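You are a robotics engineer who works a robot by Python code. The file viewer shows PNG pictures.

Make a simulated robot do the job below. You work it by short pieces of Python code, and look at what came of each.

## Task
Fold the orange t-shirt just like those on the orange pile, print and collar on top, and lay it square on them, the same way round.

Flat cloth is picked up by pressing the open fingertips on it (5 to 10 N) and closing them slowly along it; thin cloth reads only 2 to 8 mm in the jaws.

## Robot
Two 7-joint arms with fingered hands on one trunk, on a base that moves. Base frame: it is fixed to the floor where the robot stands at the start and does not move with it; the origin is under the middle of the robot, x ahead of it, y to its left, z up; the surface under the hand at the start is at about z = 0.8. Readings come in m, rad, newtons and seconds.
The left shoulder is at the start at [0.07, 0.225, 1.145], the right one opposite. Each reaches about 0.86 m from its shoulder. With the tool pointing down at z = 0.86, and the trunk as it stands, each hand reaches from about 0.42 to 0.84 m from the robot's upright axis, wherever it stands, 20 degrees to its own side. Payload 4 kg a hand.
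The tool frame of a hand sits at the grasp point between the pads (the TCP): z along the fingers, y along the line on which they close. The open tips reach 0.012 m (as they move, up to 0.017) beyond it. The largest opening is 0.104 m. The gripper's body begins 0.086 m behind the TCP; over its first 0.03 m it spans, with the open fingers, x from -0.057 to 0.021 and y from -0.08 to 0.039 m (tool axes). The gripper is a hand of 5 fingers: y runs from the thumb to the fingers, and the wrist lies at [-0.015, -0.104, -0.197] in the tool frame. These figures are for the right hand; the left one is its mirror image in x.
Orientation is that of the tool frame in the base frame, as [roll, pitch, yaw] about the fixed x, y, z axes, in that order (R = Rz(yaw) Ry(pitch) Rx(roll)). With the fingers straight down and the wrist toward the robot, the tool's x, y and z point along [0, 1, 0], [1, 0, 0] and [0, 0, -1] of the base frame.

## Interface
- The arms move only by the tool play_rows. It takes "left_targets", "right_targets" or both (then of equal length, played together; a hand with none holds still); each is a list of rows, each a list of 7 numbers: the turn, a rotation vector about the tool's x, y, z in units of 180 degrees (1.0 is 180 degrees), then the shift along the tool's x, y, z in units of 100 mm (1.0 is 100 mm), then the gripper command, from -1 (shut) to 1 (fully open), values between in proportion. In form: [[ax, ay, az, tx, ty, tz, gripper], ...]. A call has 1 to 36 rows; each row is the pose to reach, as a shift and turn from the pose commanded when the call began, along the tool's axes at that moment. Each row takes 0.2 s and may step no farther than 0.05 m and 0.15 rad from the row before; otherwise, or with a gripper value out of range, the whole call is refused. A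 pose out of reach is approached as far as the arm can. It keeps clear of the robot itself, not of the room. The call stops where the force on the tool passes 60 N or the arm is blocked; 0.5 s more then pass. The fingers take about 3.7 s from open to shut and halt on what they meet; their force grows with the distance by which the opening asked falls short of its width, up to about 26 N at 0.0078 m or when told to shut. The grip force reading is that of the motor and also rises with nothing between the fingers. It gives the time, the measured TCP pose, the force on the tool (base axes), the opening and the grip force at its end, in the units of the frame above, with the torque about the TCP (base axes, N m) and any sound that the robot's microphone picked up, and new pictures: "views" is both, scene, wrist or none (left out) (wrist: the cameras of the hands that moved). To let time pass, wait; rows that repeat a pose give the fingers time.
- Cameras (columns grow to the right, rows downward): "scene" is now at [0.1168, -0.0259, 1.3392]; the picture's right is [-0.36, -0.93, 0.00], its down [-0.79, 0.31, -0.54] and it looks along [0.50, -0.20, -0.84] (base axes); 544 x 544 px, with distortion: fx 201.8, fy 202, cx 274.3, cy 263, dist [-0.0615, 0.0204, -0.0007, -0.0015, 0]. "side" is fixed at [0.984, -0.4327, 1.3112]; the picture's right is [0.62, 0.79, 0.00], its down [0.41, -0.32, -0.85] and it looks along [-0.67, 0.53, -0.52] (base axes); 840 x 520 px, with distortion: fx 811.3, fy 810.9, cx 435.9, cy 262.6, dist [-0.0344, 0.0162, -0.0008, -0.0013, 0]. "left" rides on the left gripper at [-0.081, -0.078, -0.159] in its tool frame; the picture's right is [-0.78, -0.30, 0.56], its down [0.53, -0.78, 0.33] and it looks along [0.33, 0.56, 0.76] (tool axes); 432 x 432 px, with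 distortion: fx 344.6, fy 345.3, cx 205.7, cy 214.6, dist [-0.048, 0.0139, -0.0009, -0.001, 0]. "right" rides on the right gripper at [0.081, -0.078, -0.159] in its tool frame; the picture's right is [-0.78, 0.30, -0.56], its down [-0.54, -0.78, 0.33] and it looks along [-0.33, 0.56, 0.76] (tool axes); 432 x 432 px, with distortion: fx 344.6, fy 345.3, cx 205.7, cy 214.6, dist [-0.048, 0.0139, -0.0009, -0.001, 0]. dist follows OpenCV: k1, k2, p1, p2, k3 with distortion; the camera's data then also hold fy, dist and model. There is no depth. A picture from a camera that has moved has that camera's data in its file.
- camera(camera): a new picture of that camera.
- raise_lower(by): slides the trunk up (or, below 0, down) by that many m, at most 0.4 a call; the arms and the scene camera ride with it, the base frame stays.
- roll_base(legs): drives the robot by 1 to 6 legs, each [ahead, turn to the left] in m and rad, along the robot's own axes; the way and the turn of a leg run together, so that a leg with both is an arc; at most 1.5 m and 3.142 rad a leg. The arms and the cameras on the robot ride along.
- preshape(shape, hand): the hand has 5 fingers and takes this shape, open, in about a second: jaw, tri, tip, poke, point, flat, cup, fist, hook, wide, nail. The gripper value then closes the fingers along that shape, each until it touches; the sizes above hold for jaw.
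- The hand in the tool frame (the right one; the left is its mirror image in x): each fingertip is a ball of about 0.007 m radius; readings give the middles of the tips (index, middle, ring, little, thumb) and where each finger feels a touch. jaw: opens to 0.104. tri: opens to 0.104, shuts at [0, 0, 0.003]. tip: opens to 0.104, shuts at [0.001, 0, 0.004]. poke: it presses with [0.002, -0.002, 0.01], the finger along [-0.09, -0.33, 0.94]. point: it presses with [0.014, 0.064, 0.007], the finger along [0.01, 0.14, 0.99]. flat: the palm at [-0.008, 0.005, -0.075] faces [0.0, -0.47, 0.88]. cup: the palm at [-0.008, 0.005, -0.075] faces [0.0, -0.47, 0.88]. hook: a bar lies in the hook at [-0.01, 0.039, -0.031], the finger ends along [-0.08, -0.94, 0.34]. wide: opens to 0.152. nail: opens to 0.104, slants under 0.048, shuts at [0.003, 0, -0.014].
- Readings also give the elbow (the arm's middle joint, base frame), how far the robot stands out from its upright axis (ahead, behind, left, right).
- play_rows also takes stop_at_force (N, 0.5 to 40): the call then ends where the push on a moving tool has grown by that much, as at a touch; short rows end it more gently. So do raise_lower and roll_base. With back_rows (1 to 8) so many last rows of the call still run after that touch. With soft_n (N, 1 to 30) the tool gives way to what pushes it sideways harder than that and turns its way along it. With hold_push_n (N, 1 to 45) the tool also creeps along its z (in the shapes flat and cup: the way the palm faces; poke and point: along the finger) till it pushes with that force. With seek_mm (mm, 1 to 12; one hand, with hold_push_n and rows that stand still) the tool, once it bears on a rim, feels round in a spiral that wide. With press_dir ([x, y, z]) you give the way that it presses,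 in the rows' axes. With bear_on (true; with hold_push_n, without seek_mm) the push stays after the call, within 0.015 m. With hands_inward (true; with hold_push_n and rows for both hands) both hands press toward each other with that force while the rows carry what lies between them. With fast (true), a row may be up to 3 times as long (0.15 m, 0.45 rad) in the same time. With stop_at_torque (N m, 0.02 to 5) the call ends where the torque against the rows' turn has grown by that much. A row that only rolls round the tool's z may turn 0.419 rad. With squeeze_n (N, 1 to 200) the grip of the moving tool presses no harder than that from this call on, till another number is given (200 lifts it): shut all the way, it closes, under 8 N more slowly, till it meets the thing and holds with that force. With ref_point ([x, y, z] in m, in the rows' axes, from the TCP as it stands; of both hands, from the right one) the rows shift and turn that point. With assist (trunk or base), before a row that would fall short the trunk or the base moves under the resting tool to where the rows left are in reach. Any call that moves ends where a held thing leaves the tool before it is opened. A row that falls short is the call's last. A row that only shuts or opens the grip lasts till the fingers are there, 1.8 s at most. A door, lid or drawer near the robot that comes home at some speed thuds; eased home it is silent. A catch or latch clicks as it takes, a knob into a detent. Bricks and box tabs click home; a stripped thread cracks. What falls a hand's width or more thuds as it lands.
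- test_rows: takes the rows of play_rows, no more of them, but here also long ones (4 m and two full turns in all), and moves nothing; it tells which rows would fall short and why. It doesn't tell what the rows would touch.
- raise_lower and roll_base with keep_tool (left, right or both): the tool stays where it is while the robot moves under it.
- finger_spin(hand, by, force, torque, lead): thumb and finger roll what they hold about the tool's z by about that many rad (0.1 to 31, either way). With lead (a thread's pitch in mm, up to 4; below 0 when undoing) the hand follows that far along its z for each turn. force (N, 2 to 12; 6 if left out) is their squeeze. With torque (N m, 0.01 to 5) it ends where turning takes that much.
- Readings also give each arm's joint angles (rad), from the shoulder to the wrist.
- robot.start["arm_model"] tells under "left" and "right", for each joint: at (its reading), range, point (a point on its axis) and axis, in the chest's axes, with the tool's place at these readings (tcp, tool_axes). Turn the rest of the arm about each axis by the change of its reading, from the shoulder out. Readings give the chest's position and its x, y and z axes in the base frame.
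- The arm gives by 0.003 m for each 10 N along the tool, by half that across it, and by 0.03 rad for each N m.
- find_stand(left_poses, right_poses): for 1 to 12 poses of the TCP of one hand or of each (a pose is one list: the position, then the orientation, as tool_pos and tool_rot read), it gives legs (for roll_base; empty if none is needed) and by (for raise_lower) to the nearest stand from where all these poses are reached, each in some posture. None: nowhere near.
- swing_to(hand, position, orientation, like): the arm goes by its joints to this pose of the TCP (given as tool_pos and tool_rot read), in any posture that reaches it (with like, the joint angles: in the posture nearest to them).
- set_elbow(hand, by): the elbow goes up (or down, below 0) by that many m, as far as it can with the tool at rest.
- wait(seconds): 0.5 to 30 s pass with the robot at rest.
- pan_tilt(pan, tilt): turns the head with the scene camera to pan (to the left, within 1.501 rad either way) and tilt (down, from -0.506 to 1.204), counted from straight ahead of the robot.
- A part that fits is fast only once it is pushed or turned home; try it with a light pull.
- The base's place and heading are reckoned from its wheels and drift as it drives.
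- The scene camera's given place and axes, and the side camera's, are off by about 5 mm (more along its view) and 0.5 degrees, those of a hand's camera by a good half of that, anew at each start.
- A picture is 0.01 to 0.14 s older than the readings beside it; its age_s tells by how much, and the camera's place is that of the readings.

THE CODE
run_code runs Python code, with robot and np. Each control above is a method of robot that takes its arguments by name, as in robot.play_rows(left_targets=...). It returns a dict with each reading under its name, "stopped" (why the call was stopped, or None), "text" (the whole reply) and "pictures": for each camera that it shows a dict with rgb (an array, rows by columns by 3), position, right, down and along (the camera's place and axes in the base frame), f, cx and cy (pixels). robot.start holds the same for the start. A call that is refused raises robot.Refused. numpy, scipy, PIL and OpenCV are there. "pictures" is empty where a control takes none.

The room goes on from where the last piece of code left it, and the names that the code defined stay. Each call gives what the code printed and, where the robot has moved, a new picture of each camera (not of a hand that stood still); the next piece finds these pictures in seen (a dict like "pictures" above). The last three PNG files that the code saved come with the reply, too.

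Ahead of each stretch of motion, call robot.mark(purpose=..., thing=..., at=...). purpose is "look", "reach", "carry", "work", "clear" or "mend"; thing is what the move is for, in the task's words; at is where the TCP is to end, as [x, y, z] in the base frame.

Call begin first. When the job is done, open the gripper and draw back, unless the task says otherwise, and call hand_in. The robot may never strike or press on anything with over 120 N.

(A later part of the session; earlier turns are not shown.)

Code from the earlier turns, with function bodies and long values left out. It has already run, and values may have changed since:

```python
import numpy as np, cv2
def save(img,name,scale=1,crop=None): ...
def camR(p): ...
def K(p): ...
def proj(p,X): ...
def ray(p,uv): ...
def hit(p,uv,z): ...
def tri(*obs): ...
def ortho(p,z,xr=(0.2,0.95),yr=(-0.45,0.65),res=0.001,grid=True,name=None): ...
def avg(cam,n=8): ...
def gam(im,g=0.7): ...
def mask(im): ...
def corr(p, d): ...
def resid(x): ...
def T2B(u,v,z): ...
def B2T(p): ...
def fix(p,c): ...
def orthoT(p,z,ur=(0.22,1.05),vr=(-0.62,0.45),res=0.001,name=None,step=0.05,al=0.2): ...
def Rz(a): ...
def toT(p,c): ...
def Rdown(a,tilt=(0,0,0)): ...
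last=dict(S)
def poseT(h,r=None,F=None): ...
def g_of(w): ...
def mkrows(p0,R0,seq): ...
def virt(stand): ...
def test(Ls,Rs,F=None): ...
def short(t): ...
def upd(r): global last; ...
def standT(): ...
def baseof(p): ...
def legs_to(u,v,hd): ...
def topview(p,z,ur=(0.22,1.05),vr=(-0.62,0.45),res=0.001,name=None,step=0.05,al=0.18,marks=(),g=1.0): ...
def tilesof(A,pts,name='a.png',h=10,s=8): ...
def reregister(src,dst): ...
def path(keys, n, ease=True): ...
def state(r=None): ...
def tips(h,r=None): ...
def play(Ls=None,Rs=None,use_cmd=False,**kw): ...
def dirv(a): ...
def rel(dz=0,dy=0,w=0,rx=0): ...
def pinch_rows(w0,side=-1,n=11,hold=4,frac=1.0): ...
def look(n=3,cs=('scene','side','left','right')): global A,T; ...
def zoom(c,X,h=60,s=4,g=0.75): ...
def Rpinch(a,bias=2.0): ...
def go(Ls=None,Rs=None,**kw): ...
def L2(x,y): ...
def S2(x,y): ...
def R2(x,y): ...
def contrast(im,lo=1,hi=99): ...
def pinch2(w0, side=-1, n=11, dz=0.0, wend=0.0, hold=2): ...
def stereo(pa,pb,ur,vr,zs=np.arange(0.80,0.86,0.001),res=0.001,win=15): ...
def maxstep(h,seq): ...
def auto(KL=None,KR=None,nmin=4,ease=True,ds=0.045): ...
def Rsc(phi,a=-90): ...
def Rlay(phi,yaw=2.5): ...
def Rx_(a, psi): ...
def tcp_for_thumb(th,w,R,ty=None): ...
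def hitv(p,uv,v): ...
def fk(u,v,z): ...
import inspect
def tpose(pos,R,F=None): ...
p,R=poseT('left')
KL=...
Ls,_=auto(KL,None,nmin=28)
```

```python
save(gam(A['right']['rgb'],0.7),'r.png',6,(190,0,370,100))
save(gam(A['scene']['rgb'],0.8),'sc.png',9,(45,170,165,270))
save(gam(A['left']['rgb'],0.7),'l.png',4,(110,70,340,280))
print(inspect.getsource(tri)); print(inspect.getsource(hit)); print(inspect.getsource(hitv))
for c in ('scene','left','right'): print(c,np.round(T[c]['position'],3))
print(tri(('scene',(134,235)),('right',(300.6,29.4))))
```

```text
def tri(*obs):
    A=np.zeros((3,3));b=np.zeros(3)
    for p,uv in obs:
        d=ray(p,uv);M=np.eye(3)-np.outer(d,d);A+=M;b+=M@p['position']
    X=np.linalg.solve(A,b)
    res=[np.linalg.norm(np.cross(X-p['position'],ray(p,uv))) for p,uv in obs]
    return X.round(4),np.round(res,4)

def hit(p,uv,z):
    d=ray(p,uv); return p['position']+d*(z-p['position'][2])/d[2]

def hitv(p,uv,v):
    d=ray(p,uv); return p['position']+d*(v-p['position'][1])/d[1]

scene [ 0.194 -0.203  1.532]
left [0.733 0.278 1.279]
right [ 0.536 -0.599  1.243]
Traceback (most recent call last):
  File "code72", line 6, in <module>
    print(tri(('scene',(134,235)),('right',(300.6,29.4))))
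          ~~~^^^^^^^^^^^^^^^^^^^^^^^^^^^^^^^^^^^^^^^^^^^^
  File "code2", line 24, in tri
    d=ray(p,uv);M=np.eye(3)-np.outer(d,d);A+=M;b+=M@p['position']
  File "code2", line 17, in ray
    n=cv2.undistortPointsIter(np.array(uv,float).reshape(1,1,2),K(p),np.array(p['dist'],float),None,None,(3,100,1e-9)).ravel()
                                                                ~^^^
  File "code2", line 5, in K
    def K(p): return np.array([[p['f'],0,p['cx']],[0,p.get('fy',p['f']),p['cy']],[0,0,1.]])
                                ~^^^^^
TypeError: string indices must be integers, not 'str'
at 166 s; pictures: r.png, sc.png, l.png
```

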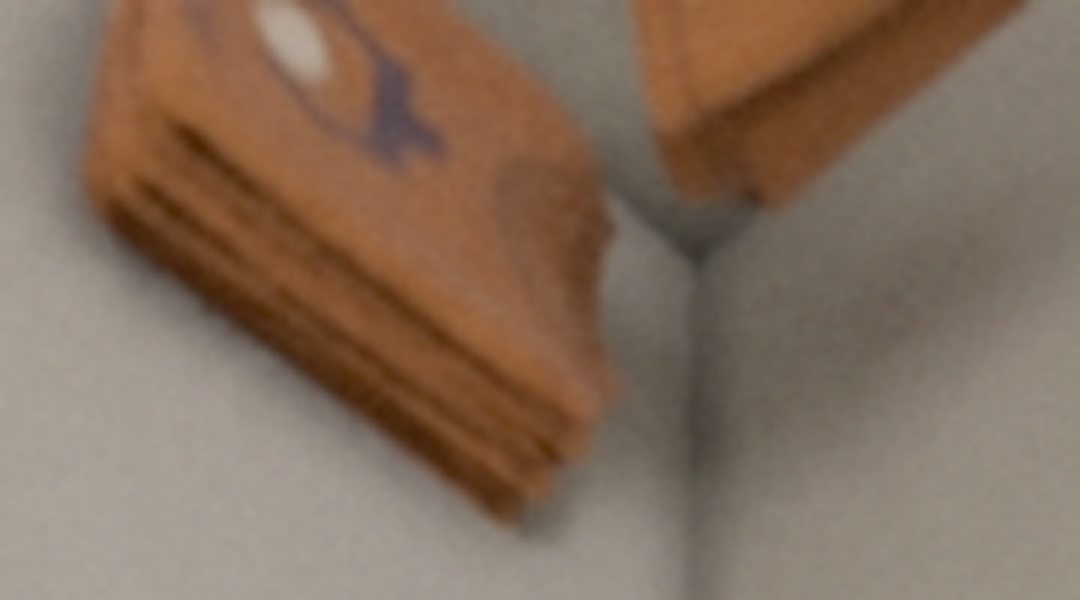

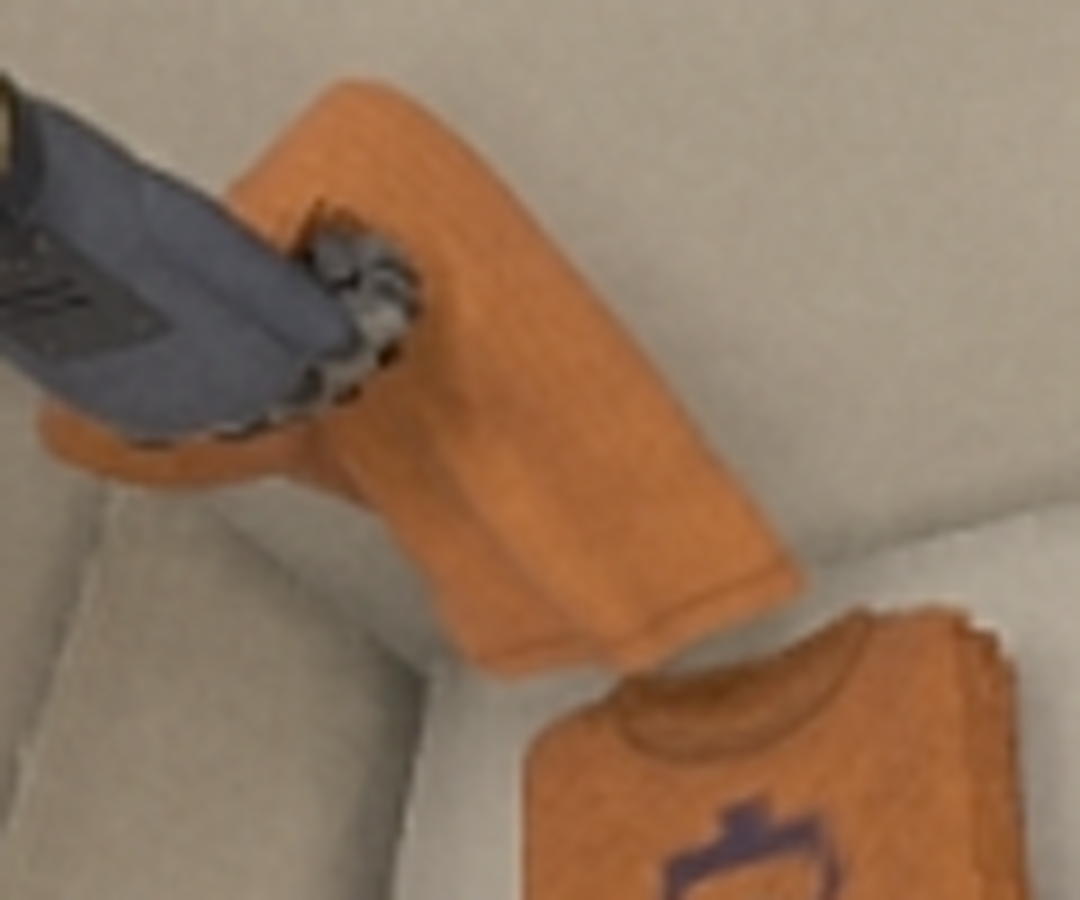

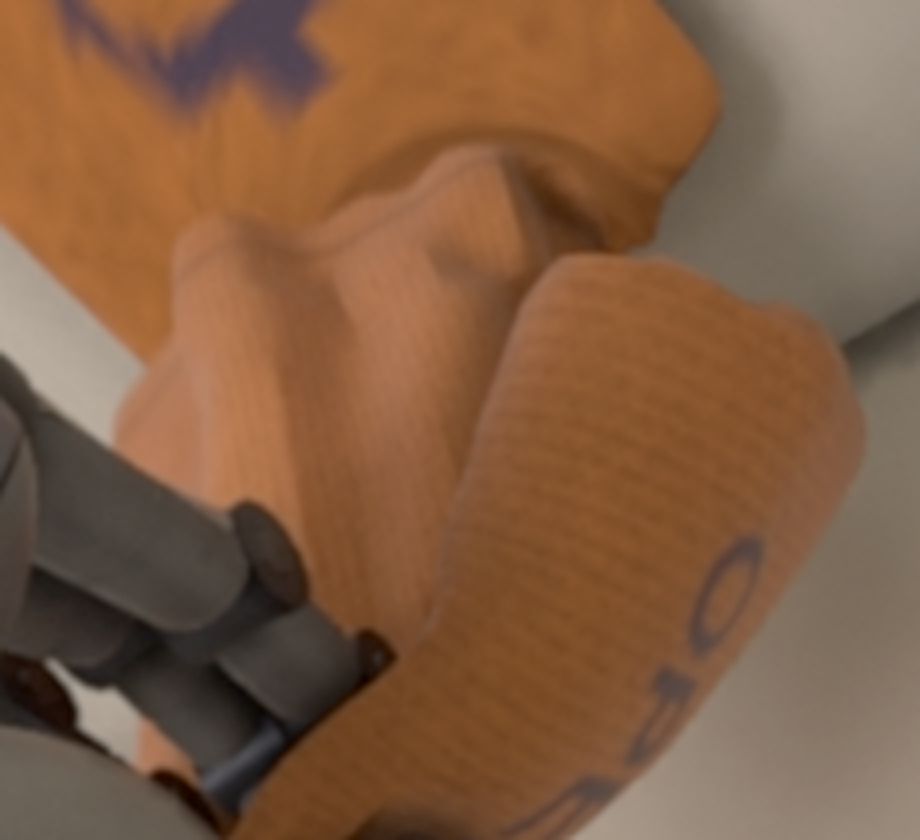

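```python
S=lambda x,y:(T['scene'],(45+(x+.5)/9-.5,170+(y+.5)/9-.5))
Rr=lambda x,y:(T['right'],(190+(x+.5)/6-.5,(y+.5)/6-.5))
Lc=lambda x,y:(T['left'],(110+(x+.5)/4-.5,70+(y+.5)/4-.5))
print('hem right corner',tri(S(803,585),Rr(660,140)), tri(S(803,585),Lc(115,440)),tri(Rr(660,140),Lc(115,440)))
print('hem ridge',tri(S(630,670),Lc(205,222)))
print('hem left',tri(S(490,678),Lc(490,150)))
print('fold left corner',tri(S(42,420),Lc(600,258)),tri(S(150,485),Lc(820,320)))
print('fold right corner',tri(S(360,80),(T['left'],(203,390))))
for q in [(700,200),(775,210),(1025,5)]:
    print(q,[hitv(*Rr(*q),v).round(3) for v in (0.11,0.15,0.2)])
print('pile neck pts',tri(S(868,612),Rr(615,385)),tri(S(628,678),Rr(613,230)),tri(S(628,678),Lc(650,240)))
print('pile corners by left cam',[hit(T['left'],q,0.855).round(3) for q in [(51,58),(290,95),(272,130)]])
save(topview(T['left'],0.855,(0.62,1.0),(0.02,0.40),0.0005,g=0.8),'tv.png')
save(topview(T['scene'],0.855,(0.62,1.0),(0.02,0.40),0.0005,g=0.8),'tv2.png')
print(tips('left').round(3))
```

```text
hem right corner (array([0.8472, 0.1255, 0.9455]), array([0.0016, 0.0016])) (array([0.8417, 0.1228, 0.9519]), array([0.0007, 0.0007])) (array([0.8435, 0.1204, 0.9462]), array([0.0005, 0.0005]))
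hem ridge (array([0.8073, 0.1841, 0.9629]), array([0.0007, 0.0007]))
hem left (array([0.8362, 0.2473, 0.952 ]), array([0.0002, 0.0002]))
fold left corner (array([0.8049, 0.2632, 1.125 ]), array([0.0058, 0.0058])) (array([0.8577, 0.2886, 1.0624]), array([0.0018, 0.0018]))
fold right corner (array([0.9068, 0.1541, 1.1629]), array([0.0017, 0.0017]))
(700, 200) [array([0.866, 0.11 , 0.945]), array([0.885, 0.15 , 0.928]), array([0.908, 0.2  , 0.907])]
(775, 210) [array([0.888, 0.11 , 0.959]), array([0.908, 0.15 , 0.943]), array([0.933, 0.2  , 0.923])]
(1025, 5) [array([0.893, 0.11 , 1.055]), array([0.913, 0.15 , 1.045]), array([0.938, 0.2  , 1.032])]
pile neck pts (array([0.9172, 0.1448, 0.8565]), array([0.0013, 0.0013])) (array([0.9201, 0.2593, 0.8507]), array([0.0028, 0.0028])) (array([0.9257, 0.2631, 0.8481]), array([0.0012, 0.0012]))
pile corners by left cam [array([0.696, 0.104, 0.855]), array([0.896, 0.304, 0.855]), array([0.922, 0.264, 0.855])]
[[0.847 0.207 1.131]
 [0.849 0.19  1.132]
 [0.848 0.174 1.137]
 [0.837 0.158 1.14 ]
 [0.852 0.202 1.146]]
at 166 s; pictures: tv.png, tv2.png
```

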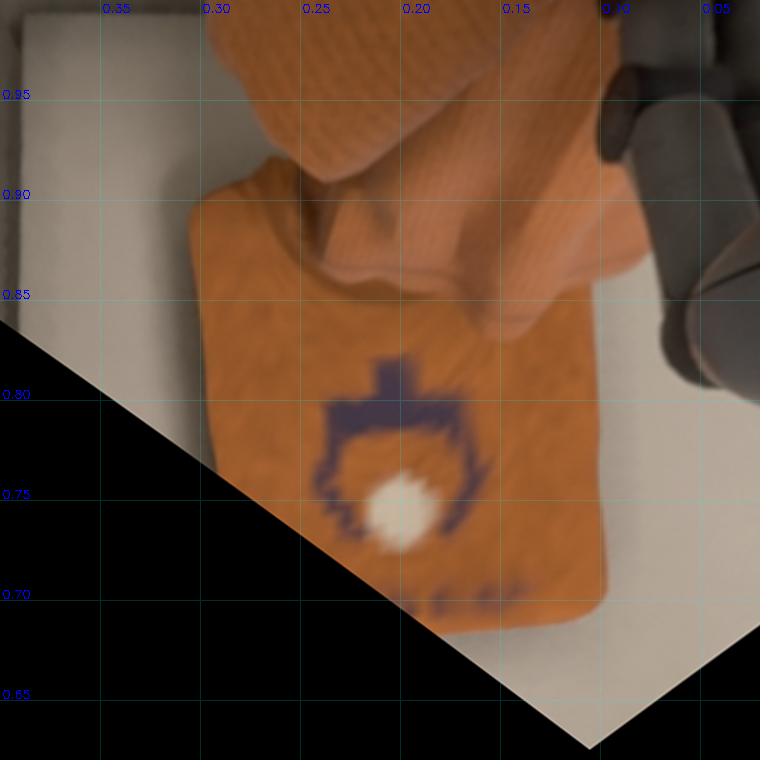

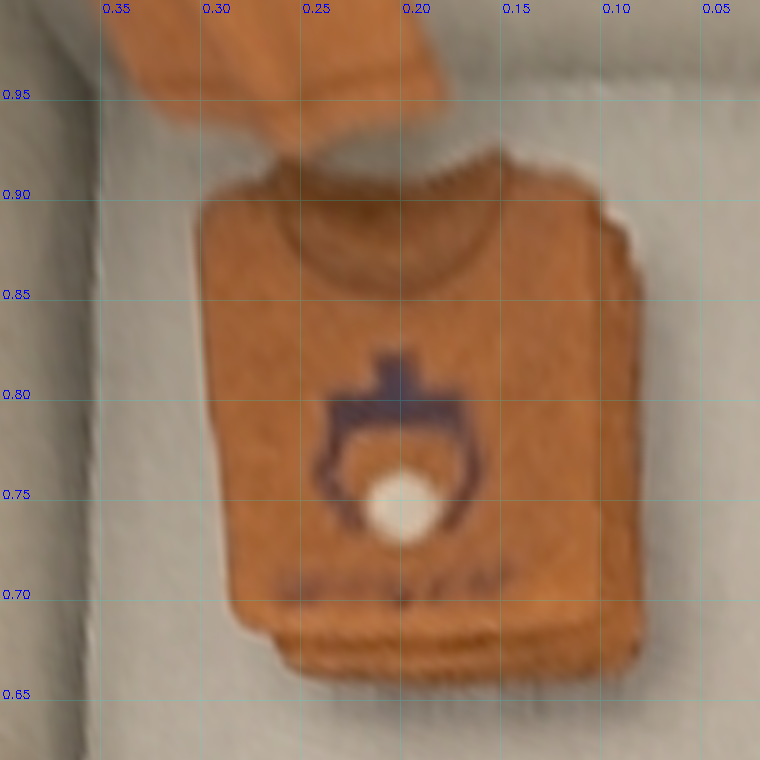

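```python
p,R=poseT('left')
KL=[(0,p,R,0),(0.22,(0.915,0.21,1.10),Rx_(-177.5,-68),0),(0.38,(0.918,0.21,1.058),Rx_(-177.5,-68),0),(0.55,(0.878,0.208,1.035),Rx_(-177.5,-68),0),(0.75,(0.835,0.204,1.005),Rx_(-177.5,-68),0),(1,(0.782,0.198,0.957),Rx_(-177.5,-70),0)]
Ls,_=auto(KL,None,nmin=20)
KL2=KL[:-1]+[(0.85,(0.782,0.198,0.957),Rx_(-177.5,-70),0),(1,(0.707,0.19,0.885),Rx_(-177.5,-72),0)]
print(short(test(auto(KL2,None,nmin=24)[0],None)))
robot.mark(purpose='carry',thing='folded orange t-shirt onto the orange pile',at=baseof((0.707,0.19,0.885)))
r=go(Ls,None)
look(3)
save(gam(A['scene']['rgb'],0.85),'sc.png',6,(50,170,200,320))
save(gam(A['left']['rgb'],0.75),'l.png',2)
save(gam(A['right']['rgb'],0.7),'r.png',6,(170,0,350,100))
```

```text
left hand would fall short: row 5, 6, 7, 8, 9, 10, 11, 12 (row 5: joint 7 at its end (1 is at the shoulder); short by 0.015 m and 0.0 rad; another posture of the arm reaches the last pose; with assist the robot looks for a place from which the rows are in reach)
NOT PLAYED: left hand would fall short: row 4, 5, 6, 7, 8, 9, 10 (row 4: joint 7 at its end (1 is at the shoulder); short by 0.014 m and 0.0 rad; another posture of the arm reaches the last pose; with assist the robot looks for a place from which the rows are in reach)
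at 166 s; pictures: scene, side, sc.png, l.png, r.png
```

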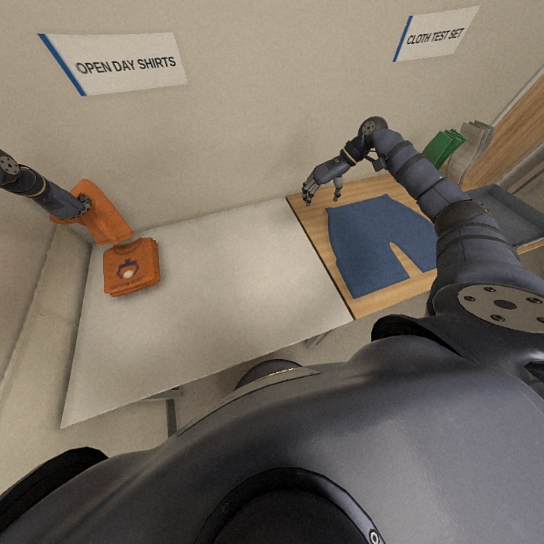

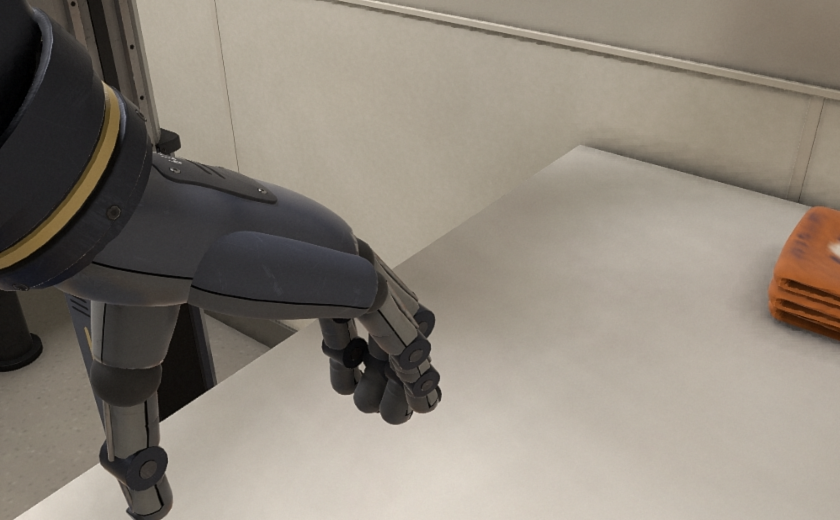

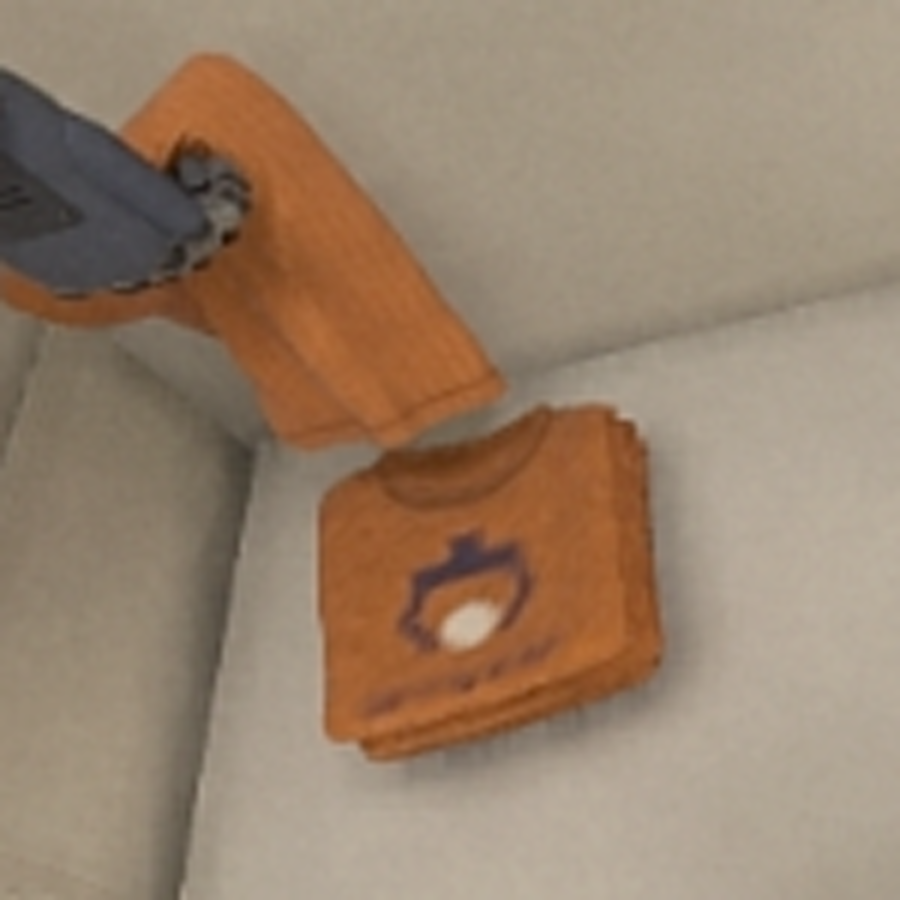

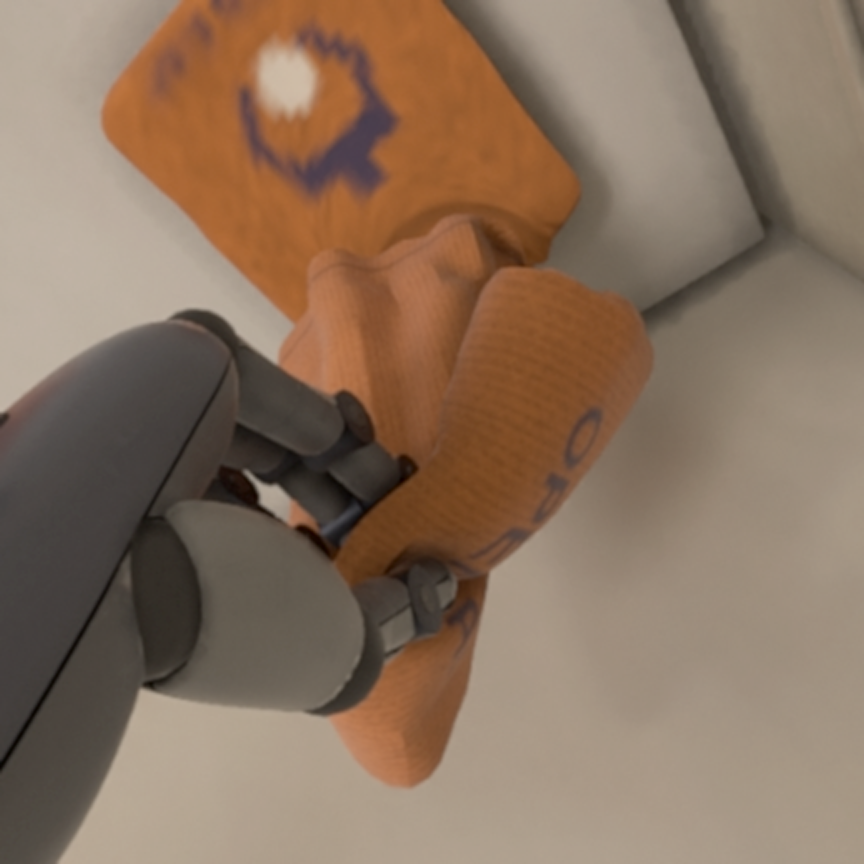

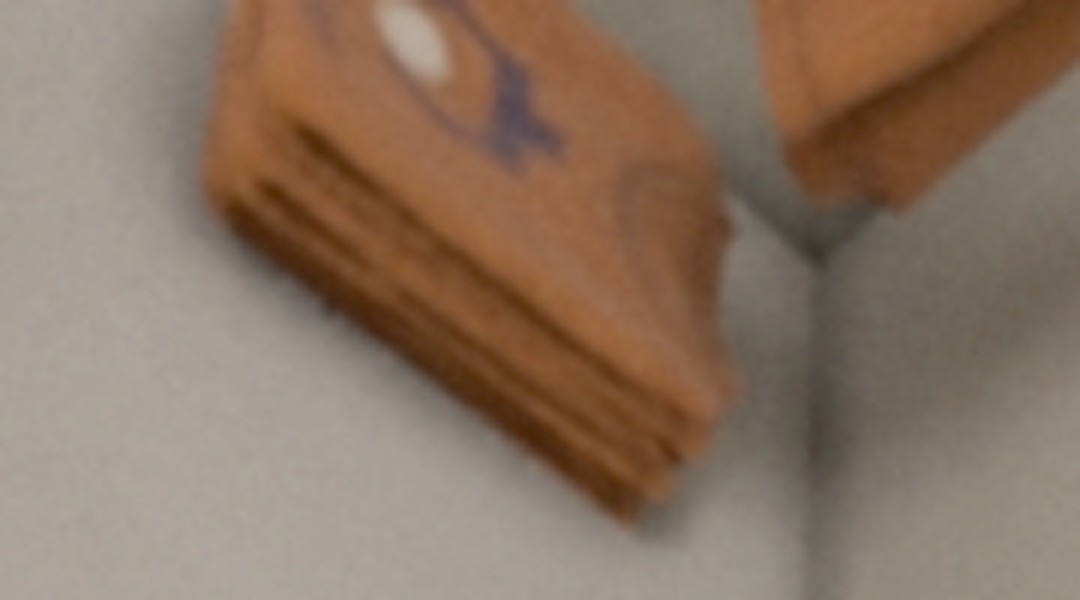

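```python
p,R=poseT('left')
print({k:last[k] for k in last if 'stand' in k or 'ahead' in k})
def lay(u0,psi,du=0):
    K_=[(0,p+[du,0,0],R,0),(0.2,(u0-0.003,0.21,1.10),Rx_(-177.5,psi),0),(0.33,(u0,0.21,1.058),Rx_(-177.5,psi),0),(0.48,(u0-0.04,0.208,1.035),Rx_(-177.5,psi),0),(0.65,(u0-0.083,0.204,1.005),Rx_(-177.5,min(psi,-66)),0),(0.83,(0.782,0.198,0.957),Rx_(-177.5,-70),0),(1,(0.707,0.19,0.885),Rx_(-177.5,-72),0)]
    return [(k[0],np.array(k[1])-[du,0,0],k[2],k[3]) for k in K_]
for du,u0,psi in [(0,0.915,-72),(0,0.915,-76),(0,0.91,-80),(0,0.905,-72),(0.06,0.92,-65),(0.06,0.92,-60),(0.06,0.92,-55),(0.09,0.92,-50)]:
    print(du,u0,psi,short(test(auto(lay(u0,psi,du),None,nmin=24)[0],None))[:170])
```

```text
{'stands out': [0.79, 0.27, 0.48, 0.56]}
0 0.915 -72 left hand would fall short: row 5, 6, 7, 8, 9, 10 (row 5: joint 7 at its end (1 is at the shoulder); short by 0.008 m and 0.017 rad; another posture of the arm reaches th
0 0.915 -76 left hand would fall short: row 8, 9 (row 8: joint 7 at its end (1 is at the shoulder); short by 0.018 m and 0.0 rad; another posture of the arm reaches the last pose; wi
0 0.91 -80 every row is in reach
0 0.905 -72 left hand would fall short: row 7, 8, 9 (row 7: joint 7 at its end (1 is at the shoulder); short by 0.006 m and 0.0 rad; another posture of the arm reaches the last pose;
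0.06 0.92 -65 every row is in reach
0.06 0.92 -60 every row is in reach
0.06 0.92 -55 left hand would fall short: row 6, 7, 8, 9, 10 (row 6: joint 7 at its end (1 is at the shoulder); short by 0.007 m and 0.017 rad; another posture of the arm reaches the l
0.09 0.92 -50 left hand would fall short: row 8, 9 (row 8: joint 7 at its end (1 is at the shoulder); short by 0.011 m and 0.0 rad; another posture of the arm reaches the last pose; wi
at 166 s; pictures: scene, side
```

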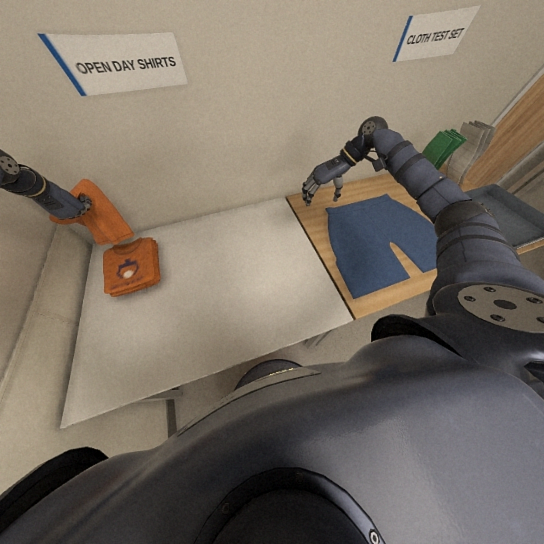

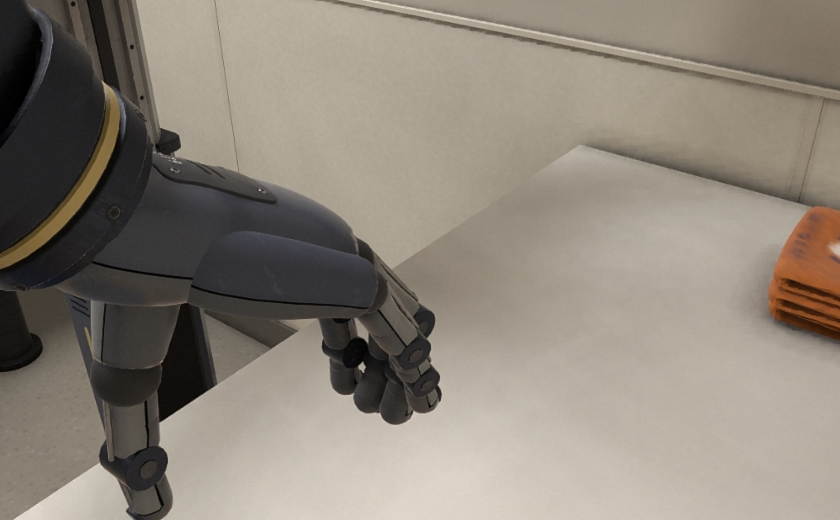

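```python
print([hit(T['scene'],q,z).round(2) for q,z in [((172,430),0.3),((172,430),0.0),((318,338),0.5),((318,338),0.0),((270,360),0.3)]])
Tpre=T
robot.mark(purpose='carry',thing='folded orange t-shirt onto the orange pile',at=baseof((0.91,0.2,1.14)))
r=upd(robot.roll_base(legs=[[0.06,0.0]]))
state(); print(standT())
look(3)
save(np.hstack([topview(T['left'],0.855,(0.62,1.0),(0.02,0.40),0.0005,g=0.8),topview(T['scene'],0.855,(0.62,1.0),(0.02,0.40),0.0005,g=0.8)]),'tv.png')
save(gam(A['right']['rgb'],0.7),'r.png',6,(170,0,350,100))
```

```text
[array([0.19, 0.32, 0.3 ]), array([0.19, 0.45, 0.  ]), array([ 0.32, -0.49,  0.5 ]), array([ 0.38, -0.62,  0.  ]), array([ 0.33, -0.24,  0.3 ])]
left tcp [0.9165 0.2007 1.1349] a -177.7 z [ 0.9   0.04 -0.43] w 0.0053 grip 14.8 F [-3.7, 2.7, -1.5] elbow [0.47 0.24 1.33] q [1.56, 0.684, -1.588, 0.937, 1.428, -1.08, -2.815]
right tcp [ 0.6978 -0.5341  1.081 ] a 79.8 z [-0. -0. -1.] w 0.0809 grip 0.1 F [1.2, -0.5, 0.1] elbow [ 0.38 -0.67  1.23] q [0.981, 0.974, -0.766, 1.304, 1.78, -1.515, -1.183]
stopped None chest [0.1929, -0.1378, 1.3292]
[ 0.13453743 -0.18721747  0.62807908]
at 169 s; pictures: scene, right, left, side, tv.png, r.png
```

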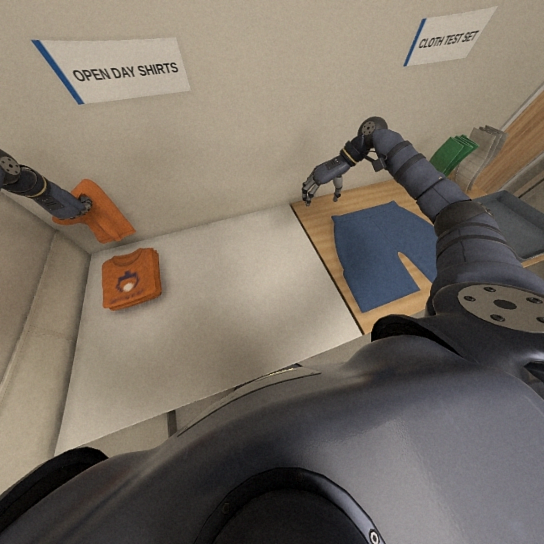

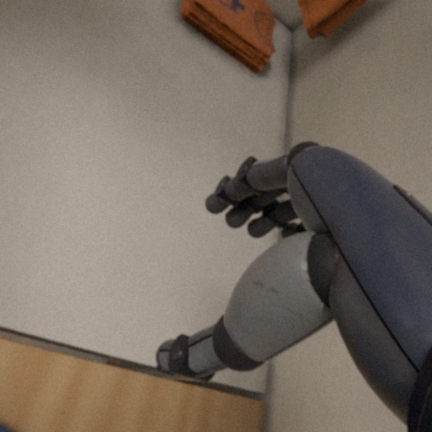

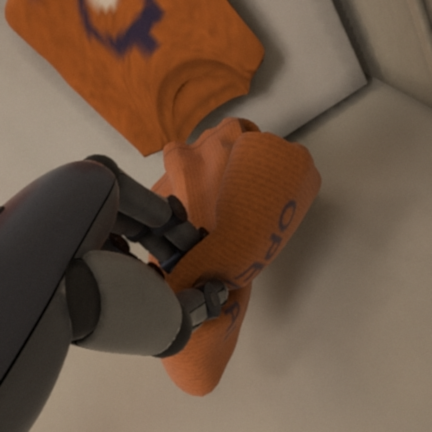

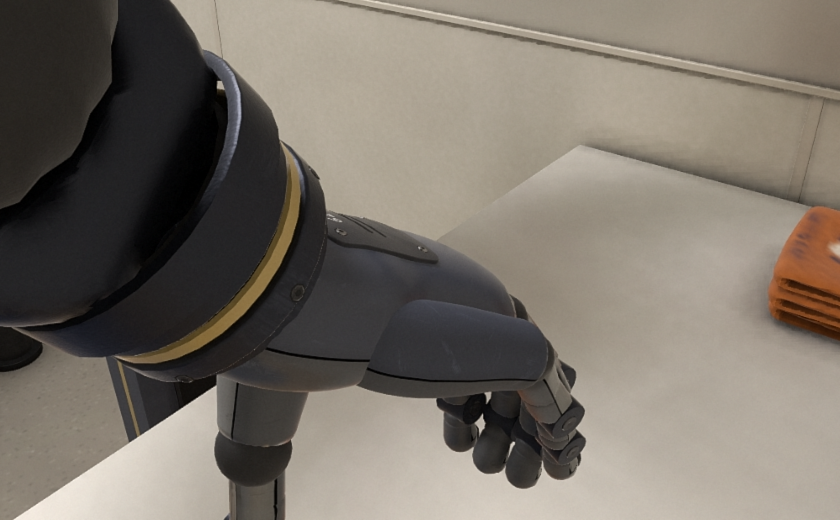

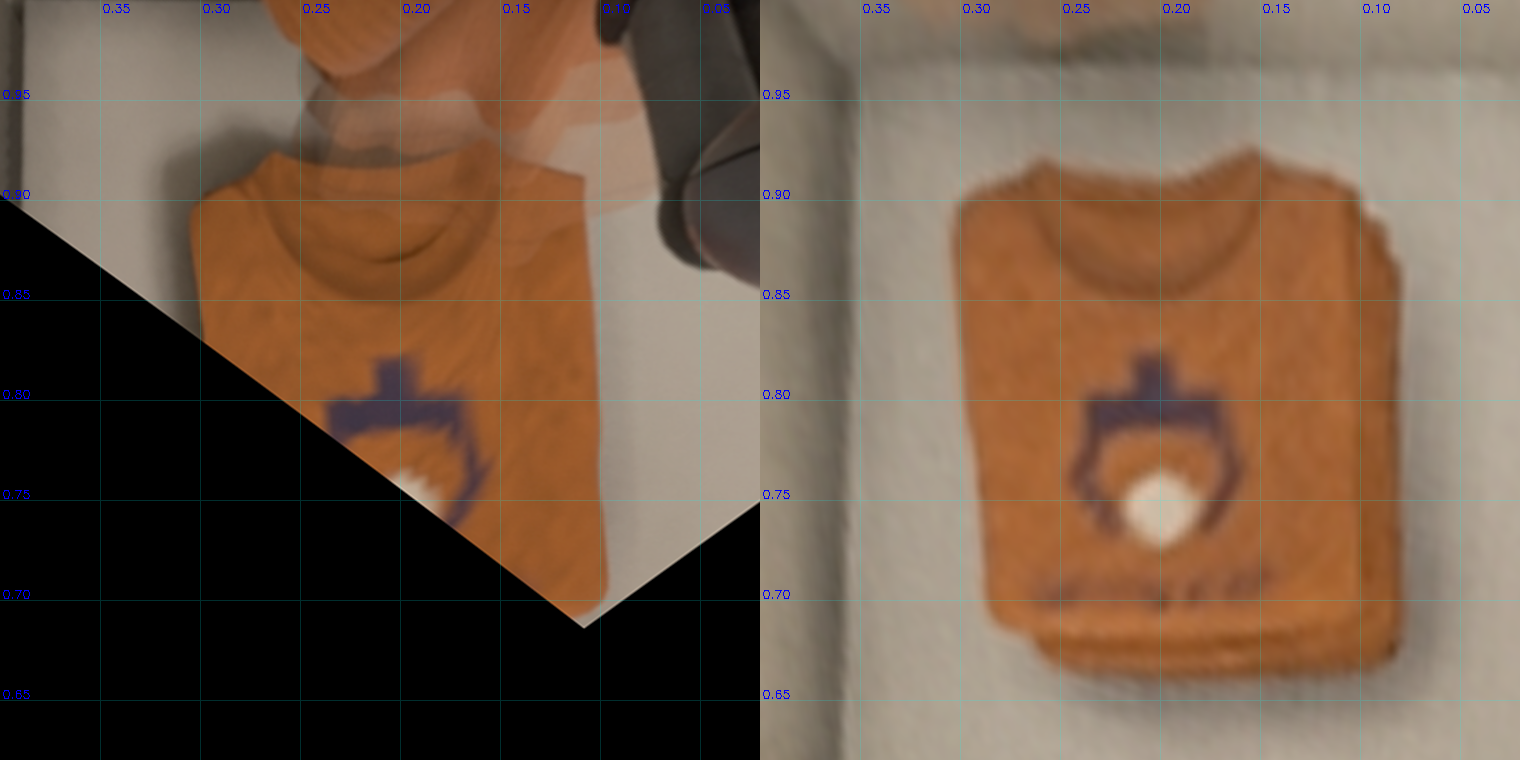

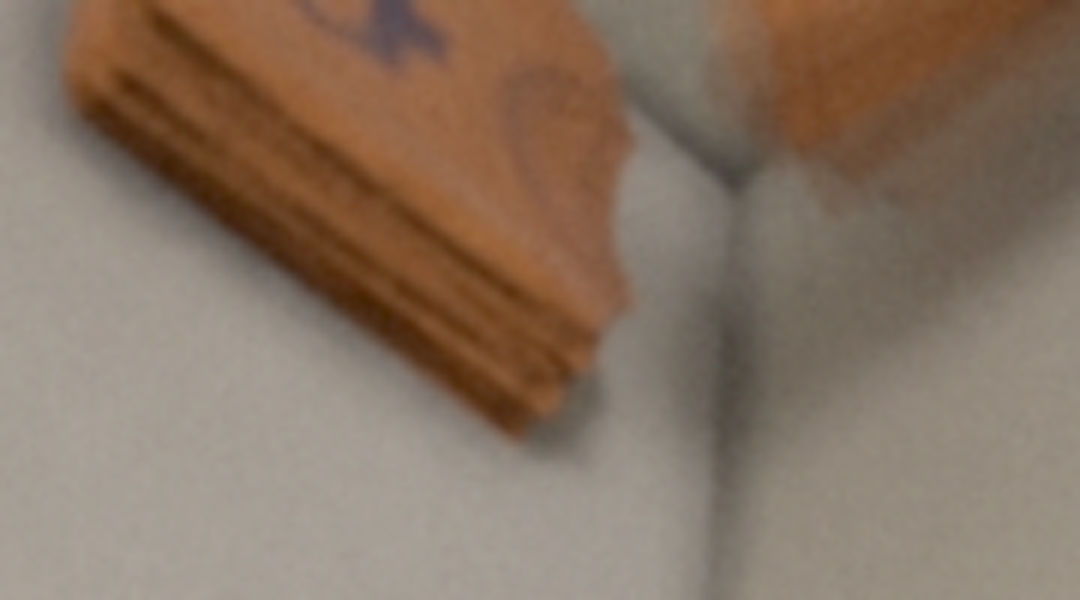

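```python
Tpile=T
r=upd(robot.wait(seconds=1.0)); state()
p,R=poseT('left')
KL=[(0,p,R,0),(0.3,(0.918,0.209,1.062),Rx_(-177.5,-65),0),(0.52,(0.882,0.208,1.035),Rx_(-177.5,-65),0),(0.75,(0.837,0.204,1.005),Rx_(-177.5,-66),0),(1,(0.785,0.198,0.96),Rx_(-177.5,-68),0)]
Ls,_=auto(KL,None,nmin=16)
robot.mark(purpose='carry',thing='folded orange t-shirt onto the orange pile',at=baseof((0.707,0.19,0.885)))
r=go(Ls,None)
look(2)
save(gam(A['scene']['rgb'],0.85),'sc.png',6,(50,180,200,330))
save(gam(A['left']['rgb'],0.75),'l.png',2)
save(gam(A['right']['rgb'],0.7),'r.png',6,(150,0,330,100))
```

```text
left tcp [0.9093 0.2013 1.1399] a -177.7 z [ 0.91  0.04 -0.42] w 0.0053 grip 13.5 F [-2.5, 1.2, -0.8] elbow [0.47 0.24 1.33] q [1.559, 0.684, -1.588, 0.939, 1.426, -1.079, -2.813]
right tcp [ 0.691  -0.5339  1.0846] a 79.8 z [ 0. -0. -1.] w 0.0809 grip 0.0 F [0.9, 0.7, 0.2] elbow [ 0.38 -0.67  1.23] q [0.979, 0.976, -0.764, 1.306, 1.78, -1.513, -1.183]
stopped None chest [0.1848, -0.14, 1.3294]
left tcp [0.7845 0.198  0.9606] a -176.5 z [ 0.93  0.04 -0.38] w 0.0053 grip 14.3 F [-5.1, 1.0, -0.1] elbow [0.39 0.3  1.26] q [1.234, 0.979, -1.696, 1.48, 0.976, -0.735, -2.293]
right tcp [ 0.6909 -0.5339  1.0847] a 79.8 z [ 0. -0. -1.] w 0.0809 grip 0.0 F [1.6, 0.3, 0.2] elbow [ 0.38 -0.67  1.23] q [0.979, 0.976, -0.764, 1.307, 1.78, -1.515, -1.183]
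stopped None chest [0.1846, -0.14, 1.329]
at 177 s; pictures: scene, left, side, sc.png, l.png, r.png
```

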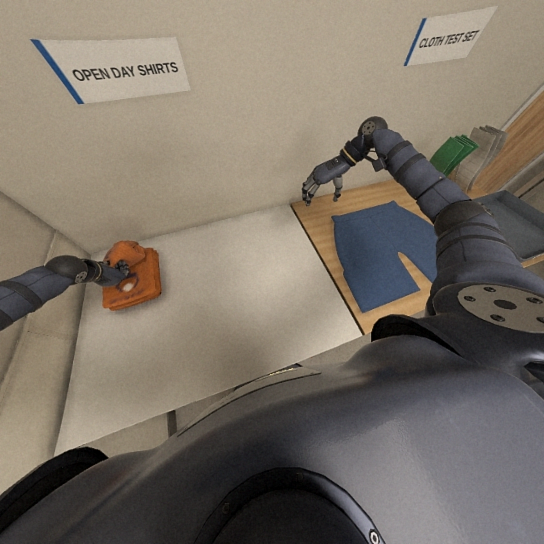

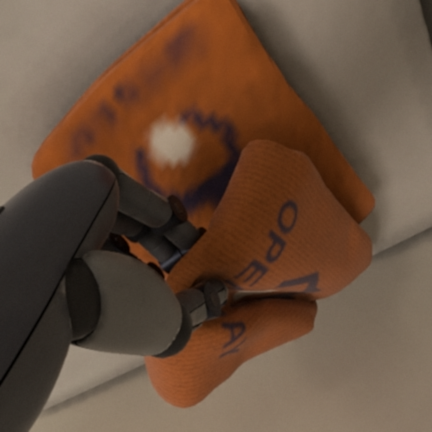

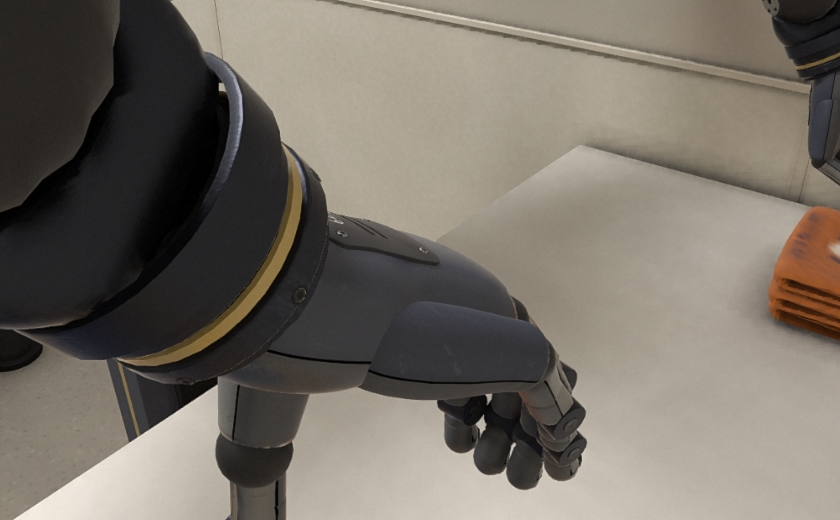

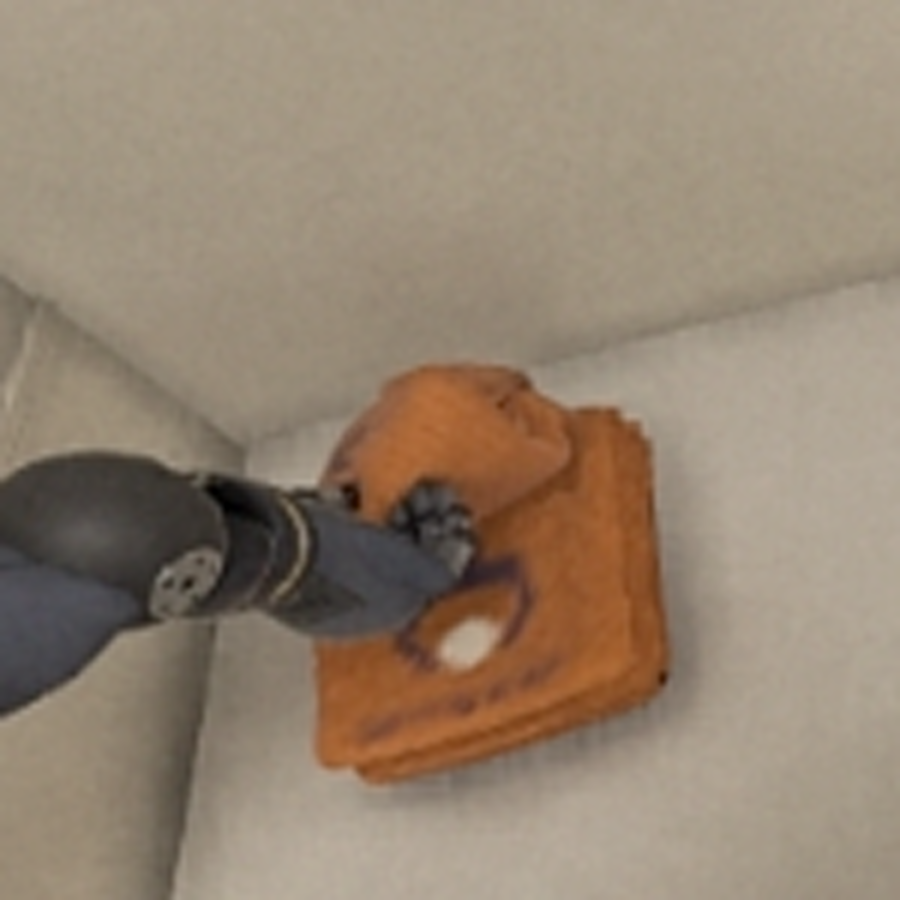

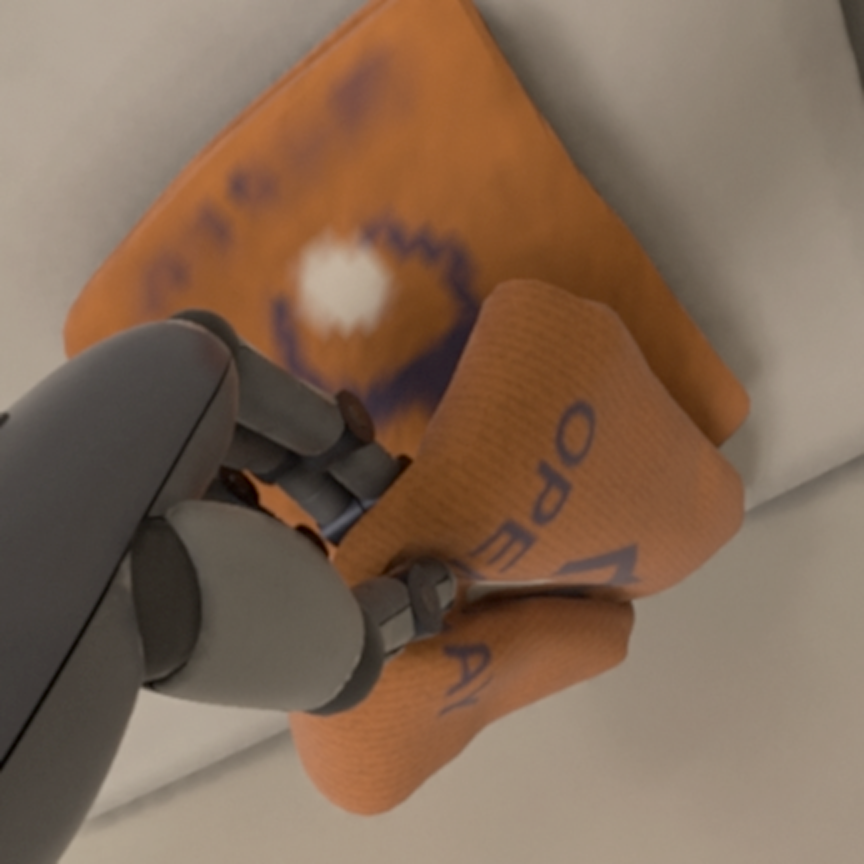

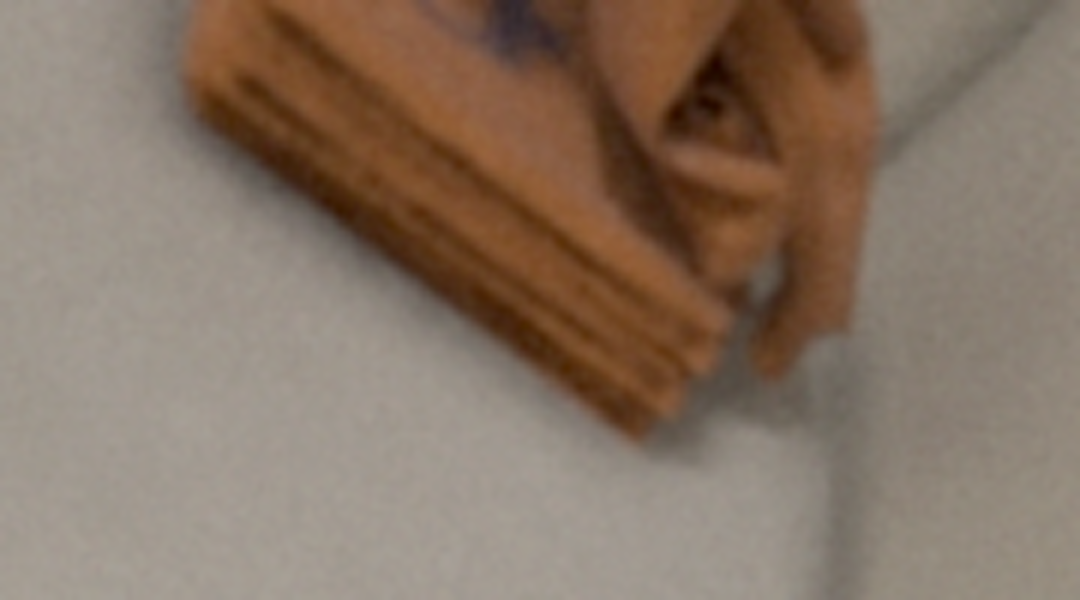

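```python
p,R=poseT('left')
KL=[(0,p,R,0),(0.45,(0.738,0.194,0.945),Rx_(-177.5,-66),0),(0.75,(0.712,0.191,0.915),Rx_(-177.5,-70),0),(1,(0.706,0.19,0.888),Rx_(-177.5,-74),0)]
Ls,_=auto(KL,None,nmin=12)
r=go(Ls,None)
look(3)
save(np.hstack([topview(T['left'],0.88,(0.62,1.0),(0.02,0.40),0.0005,g=0.8),topview(T['scene'],0.88,(0.62,1.0),(0.02,0.40),0.0005,g=0.8)]),'tv.png')
save(gam(A['left']['rgb'],0.75),'l.png',2)
save(gam(A['right']['rgb'],0.7),'r.png',6,(150,0,330,100))
```

```text
left tcp [0.7055 0.1895 0.8886] a -178.2 z [ 0.96  0.04 -0.28] w 0.0053 grip 14.3 F [-2.2, 0.5, 1.9] elbow [0.35 0.32 1.23] q [0.974, 1.061, -1.703, 1.649, 0.37, -0.627, -1.791]
right tcp [ 0.6906 -0.5342  1.0845] a 79.8 z [ 0.01 -0.   -1.  ] w 0.0809 grip 0.0 F [1.0, -0.2, -0.3] elbow [ 0.38 -0.67  1.23] q [0.979, 0.976, -0.764, 1.307, 1.78, -1.513, -1.183]
stopped None chest [0.1844, -0.1404, 1.3291]
at 180 s; pictures: scene, left, side, tv.png, l.png, r.png
```

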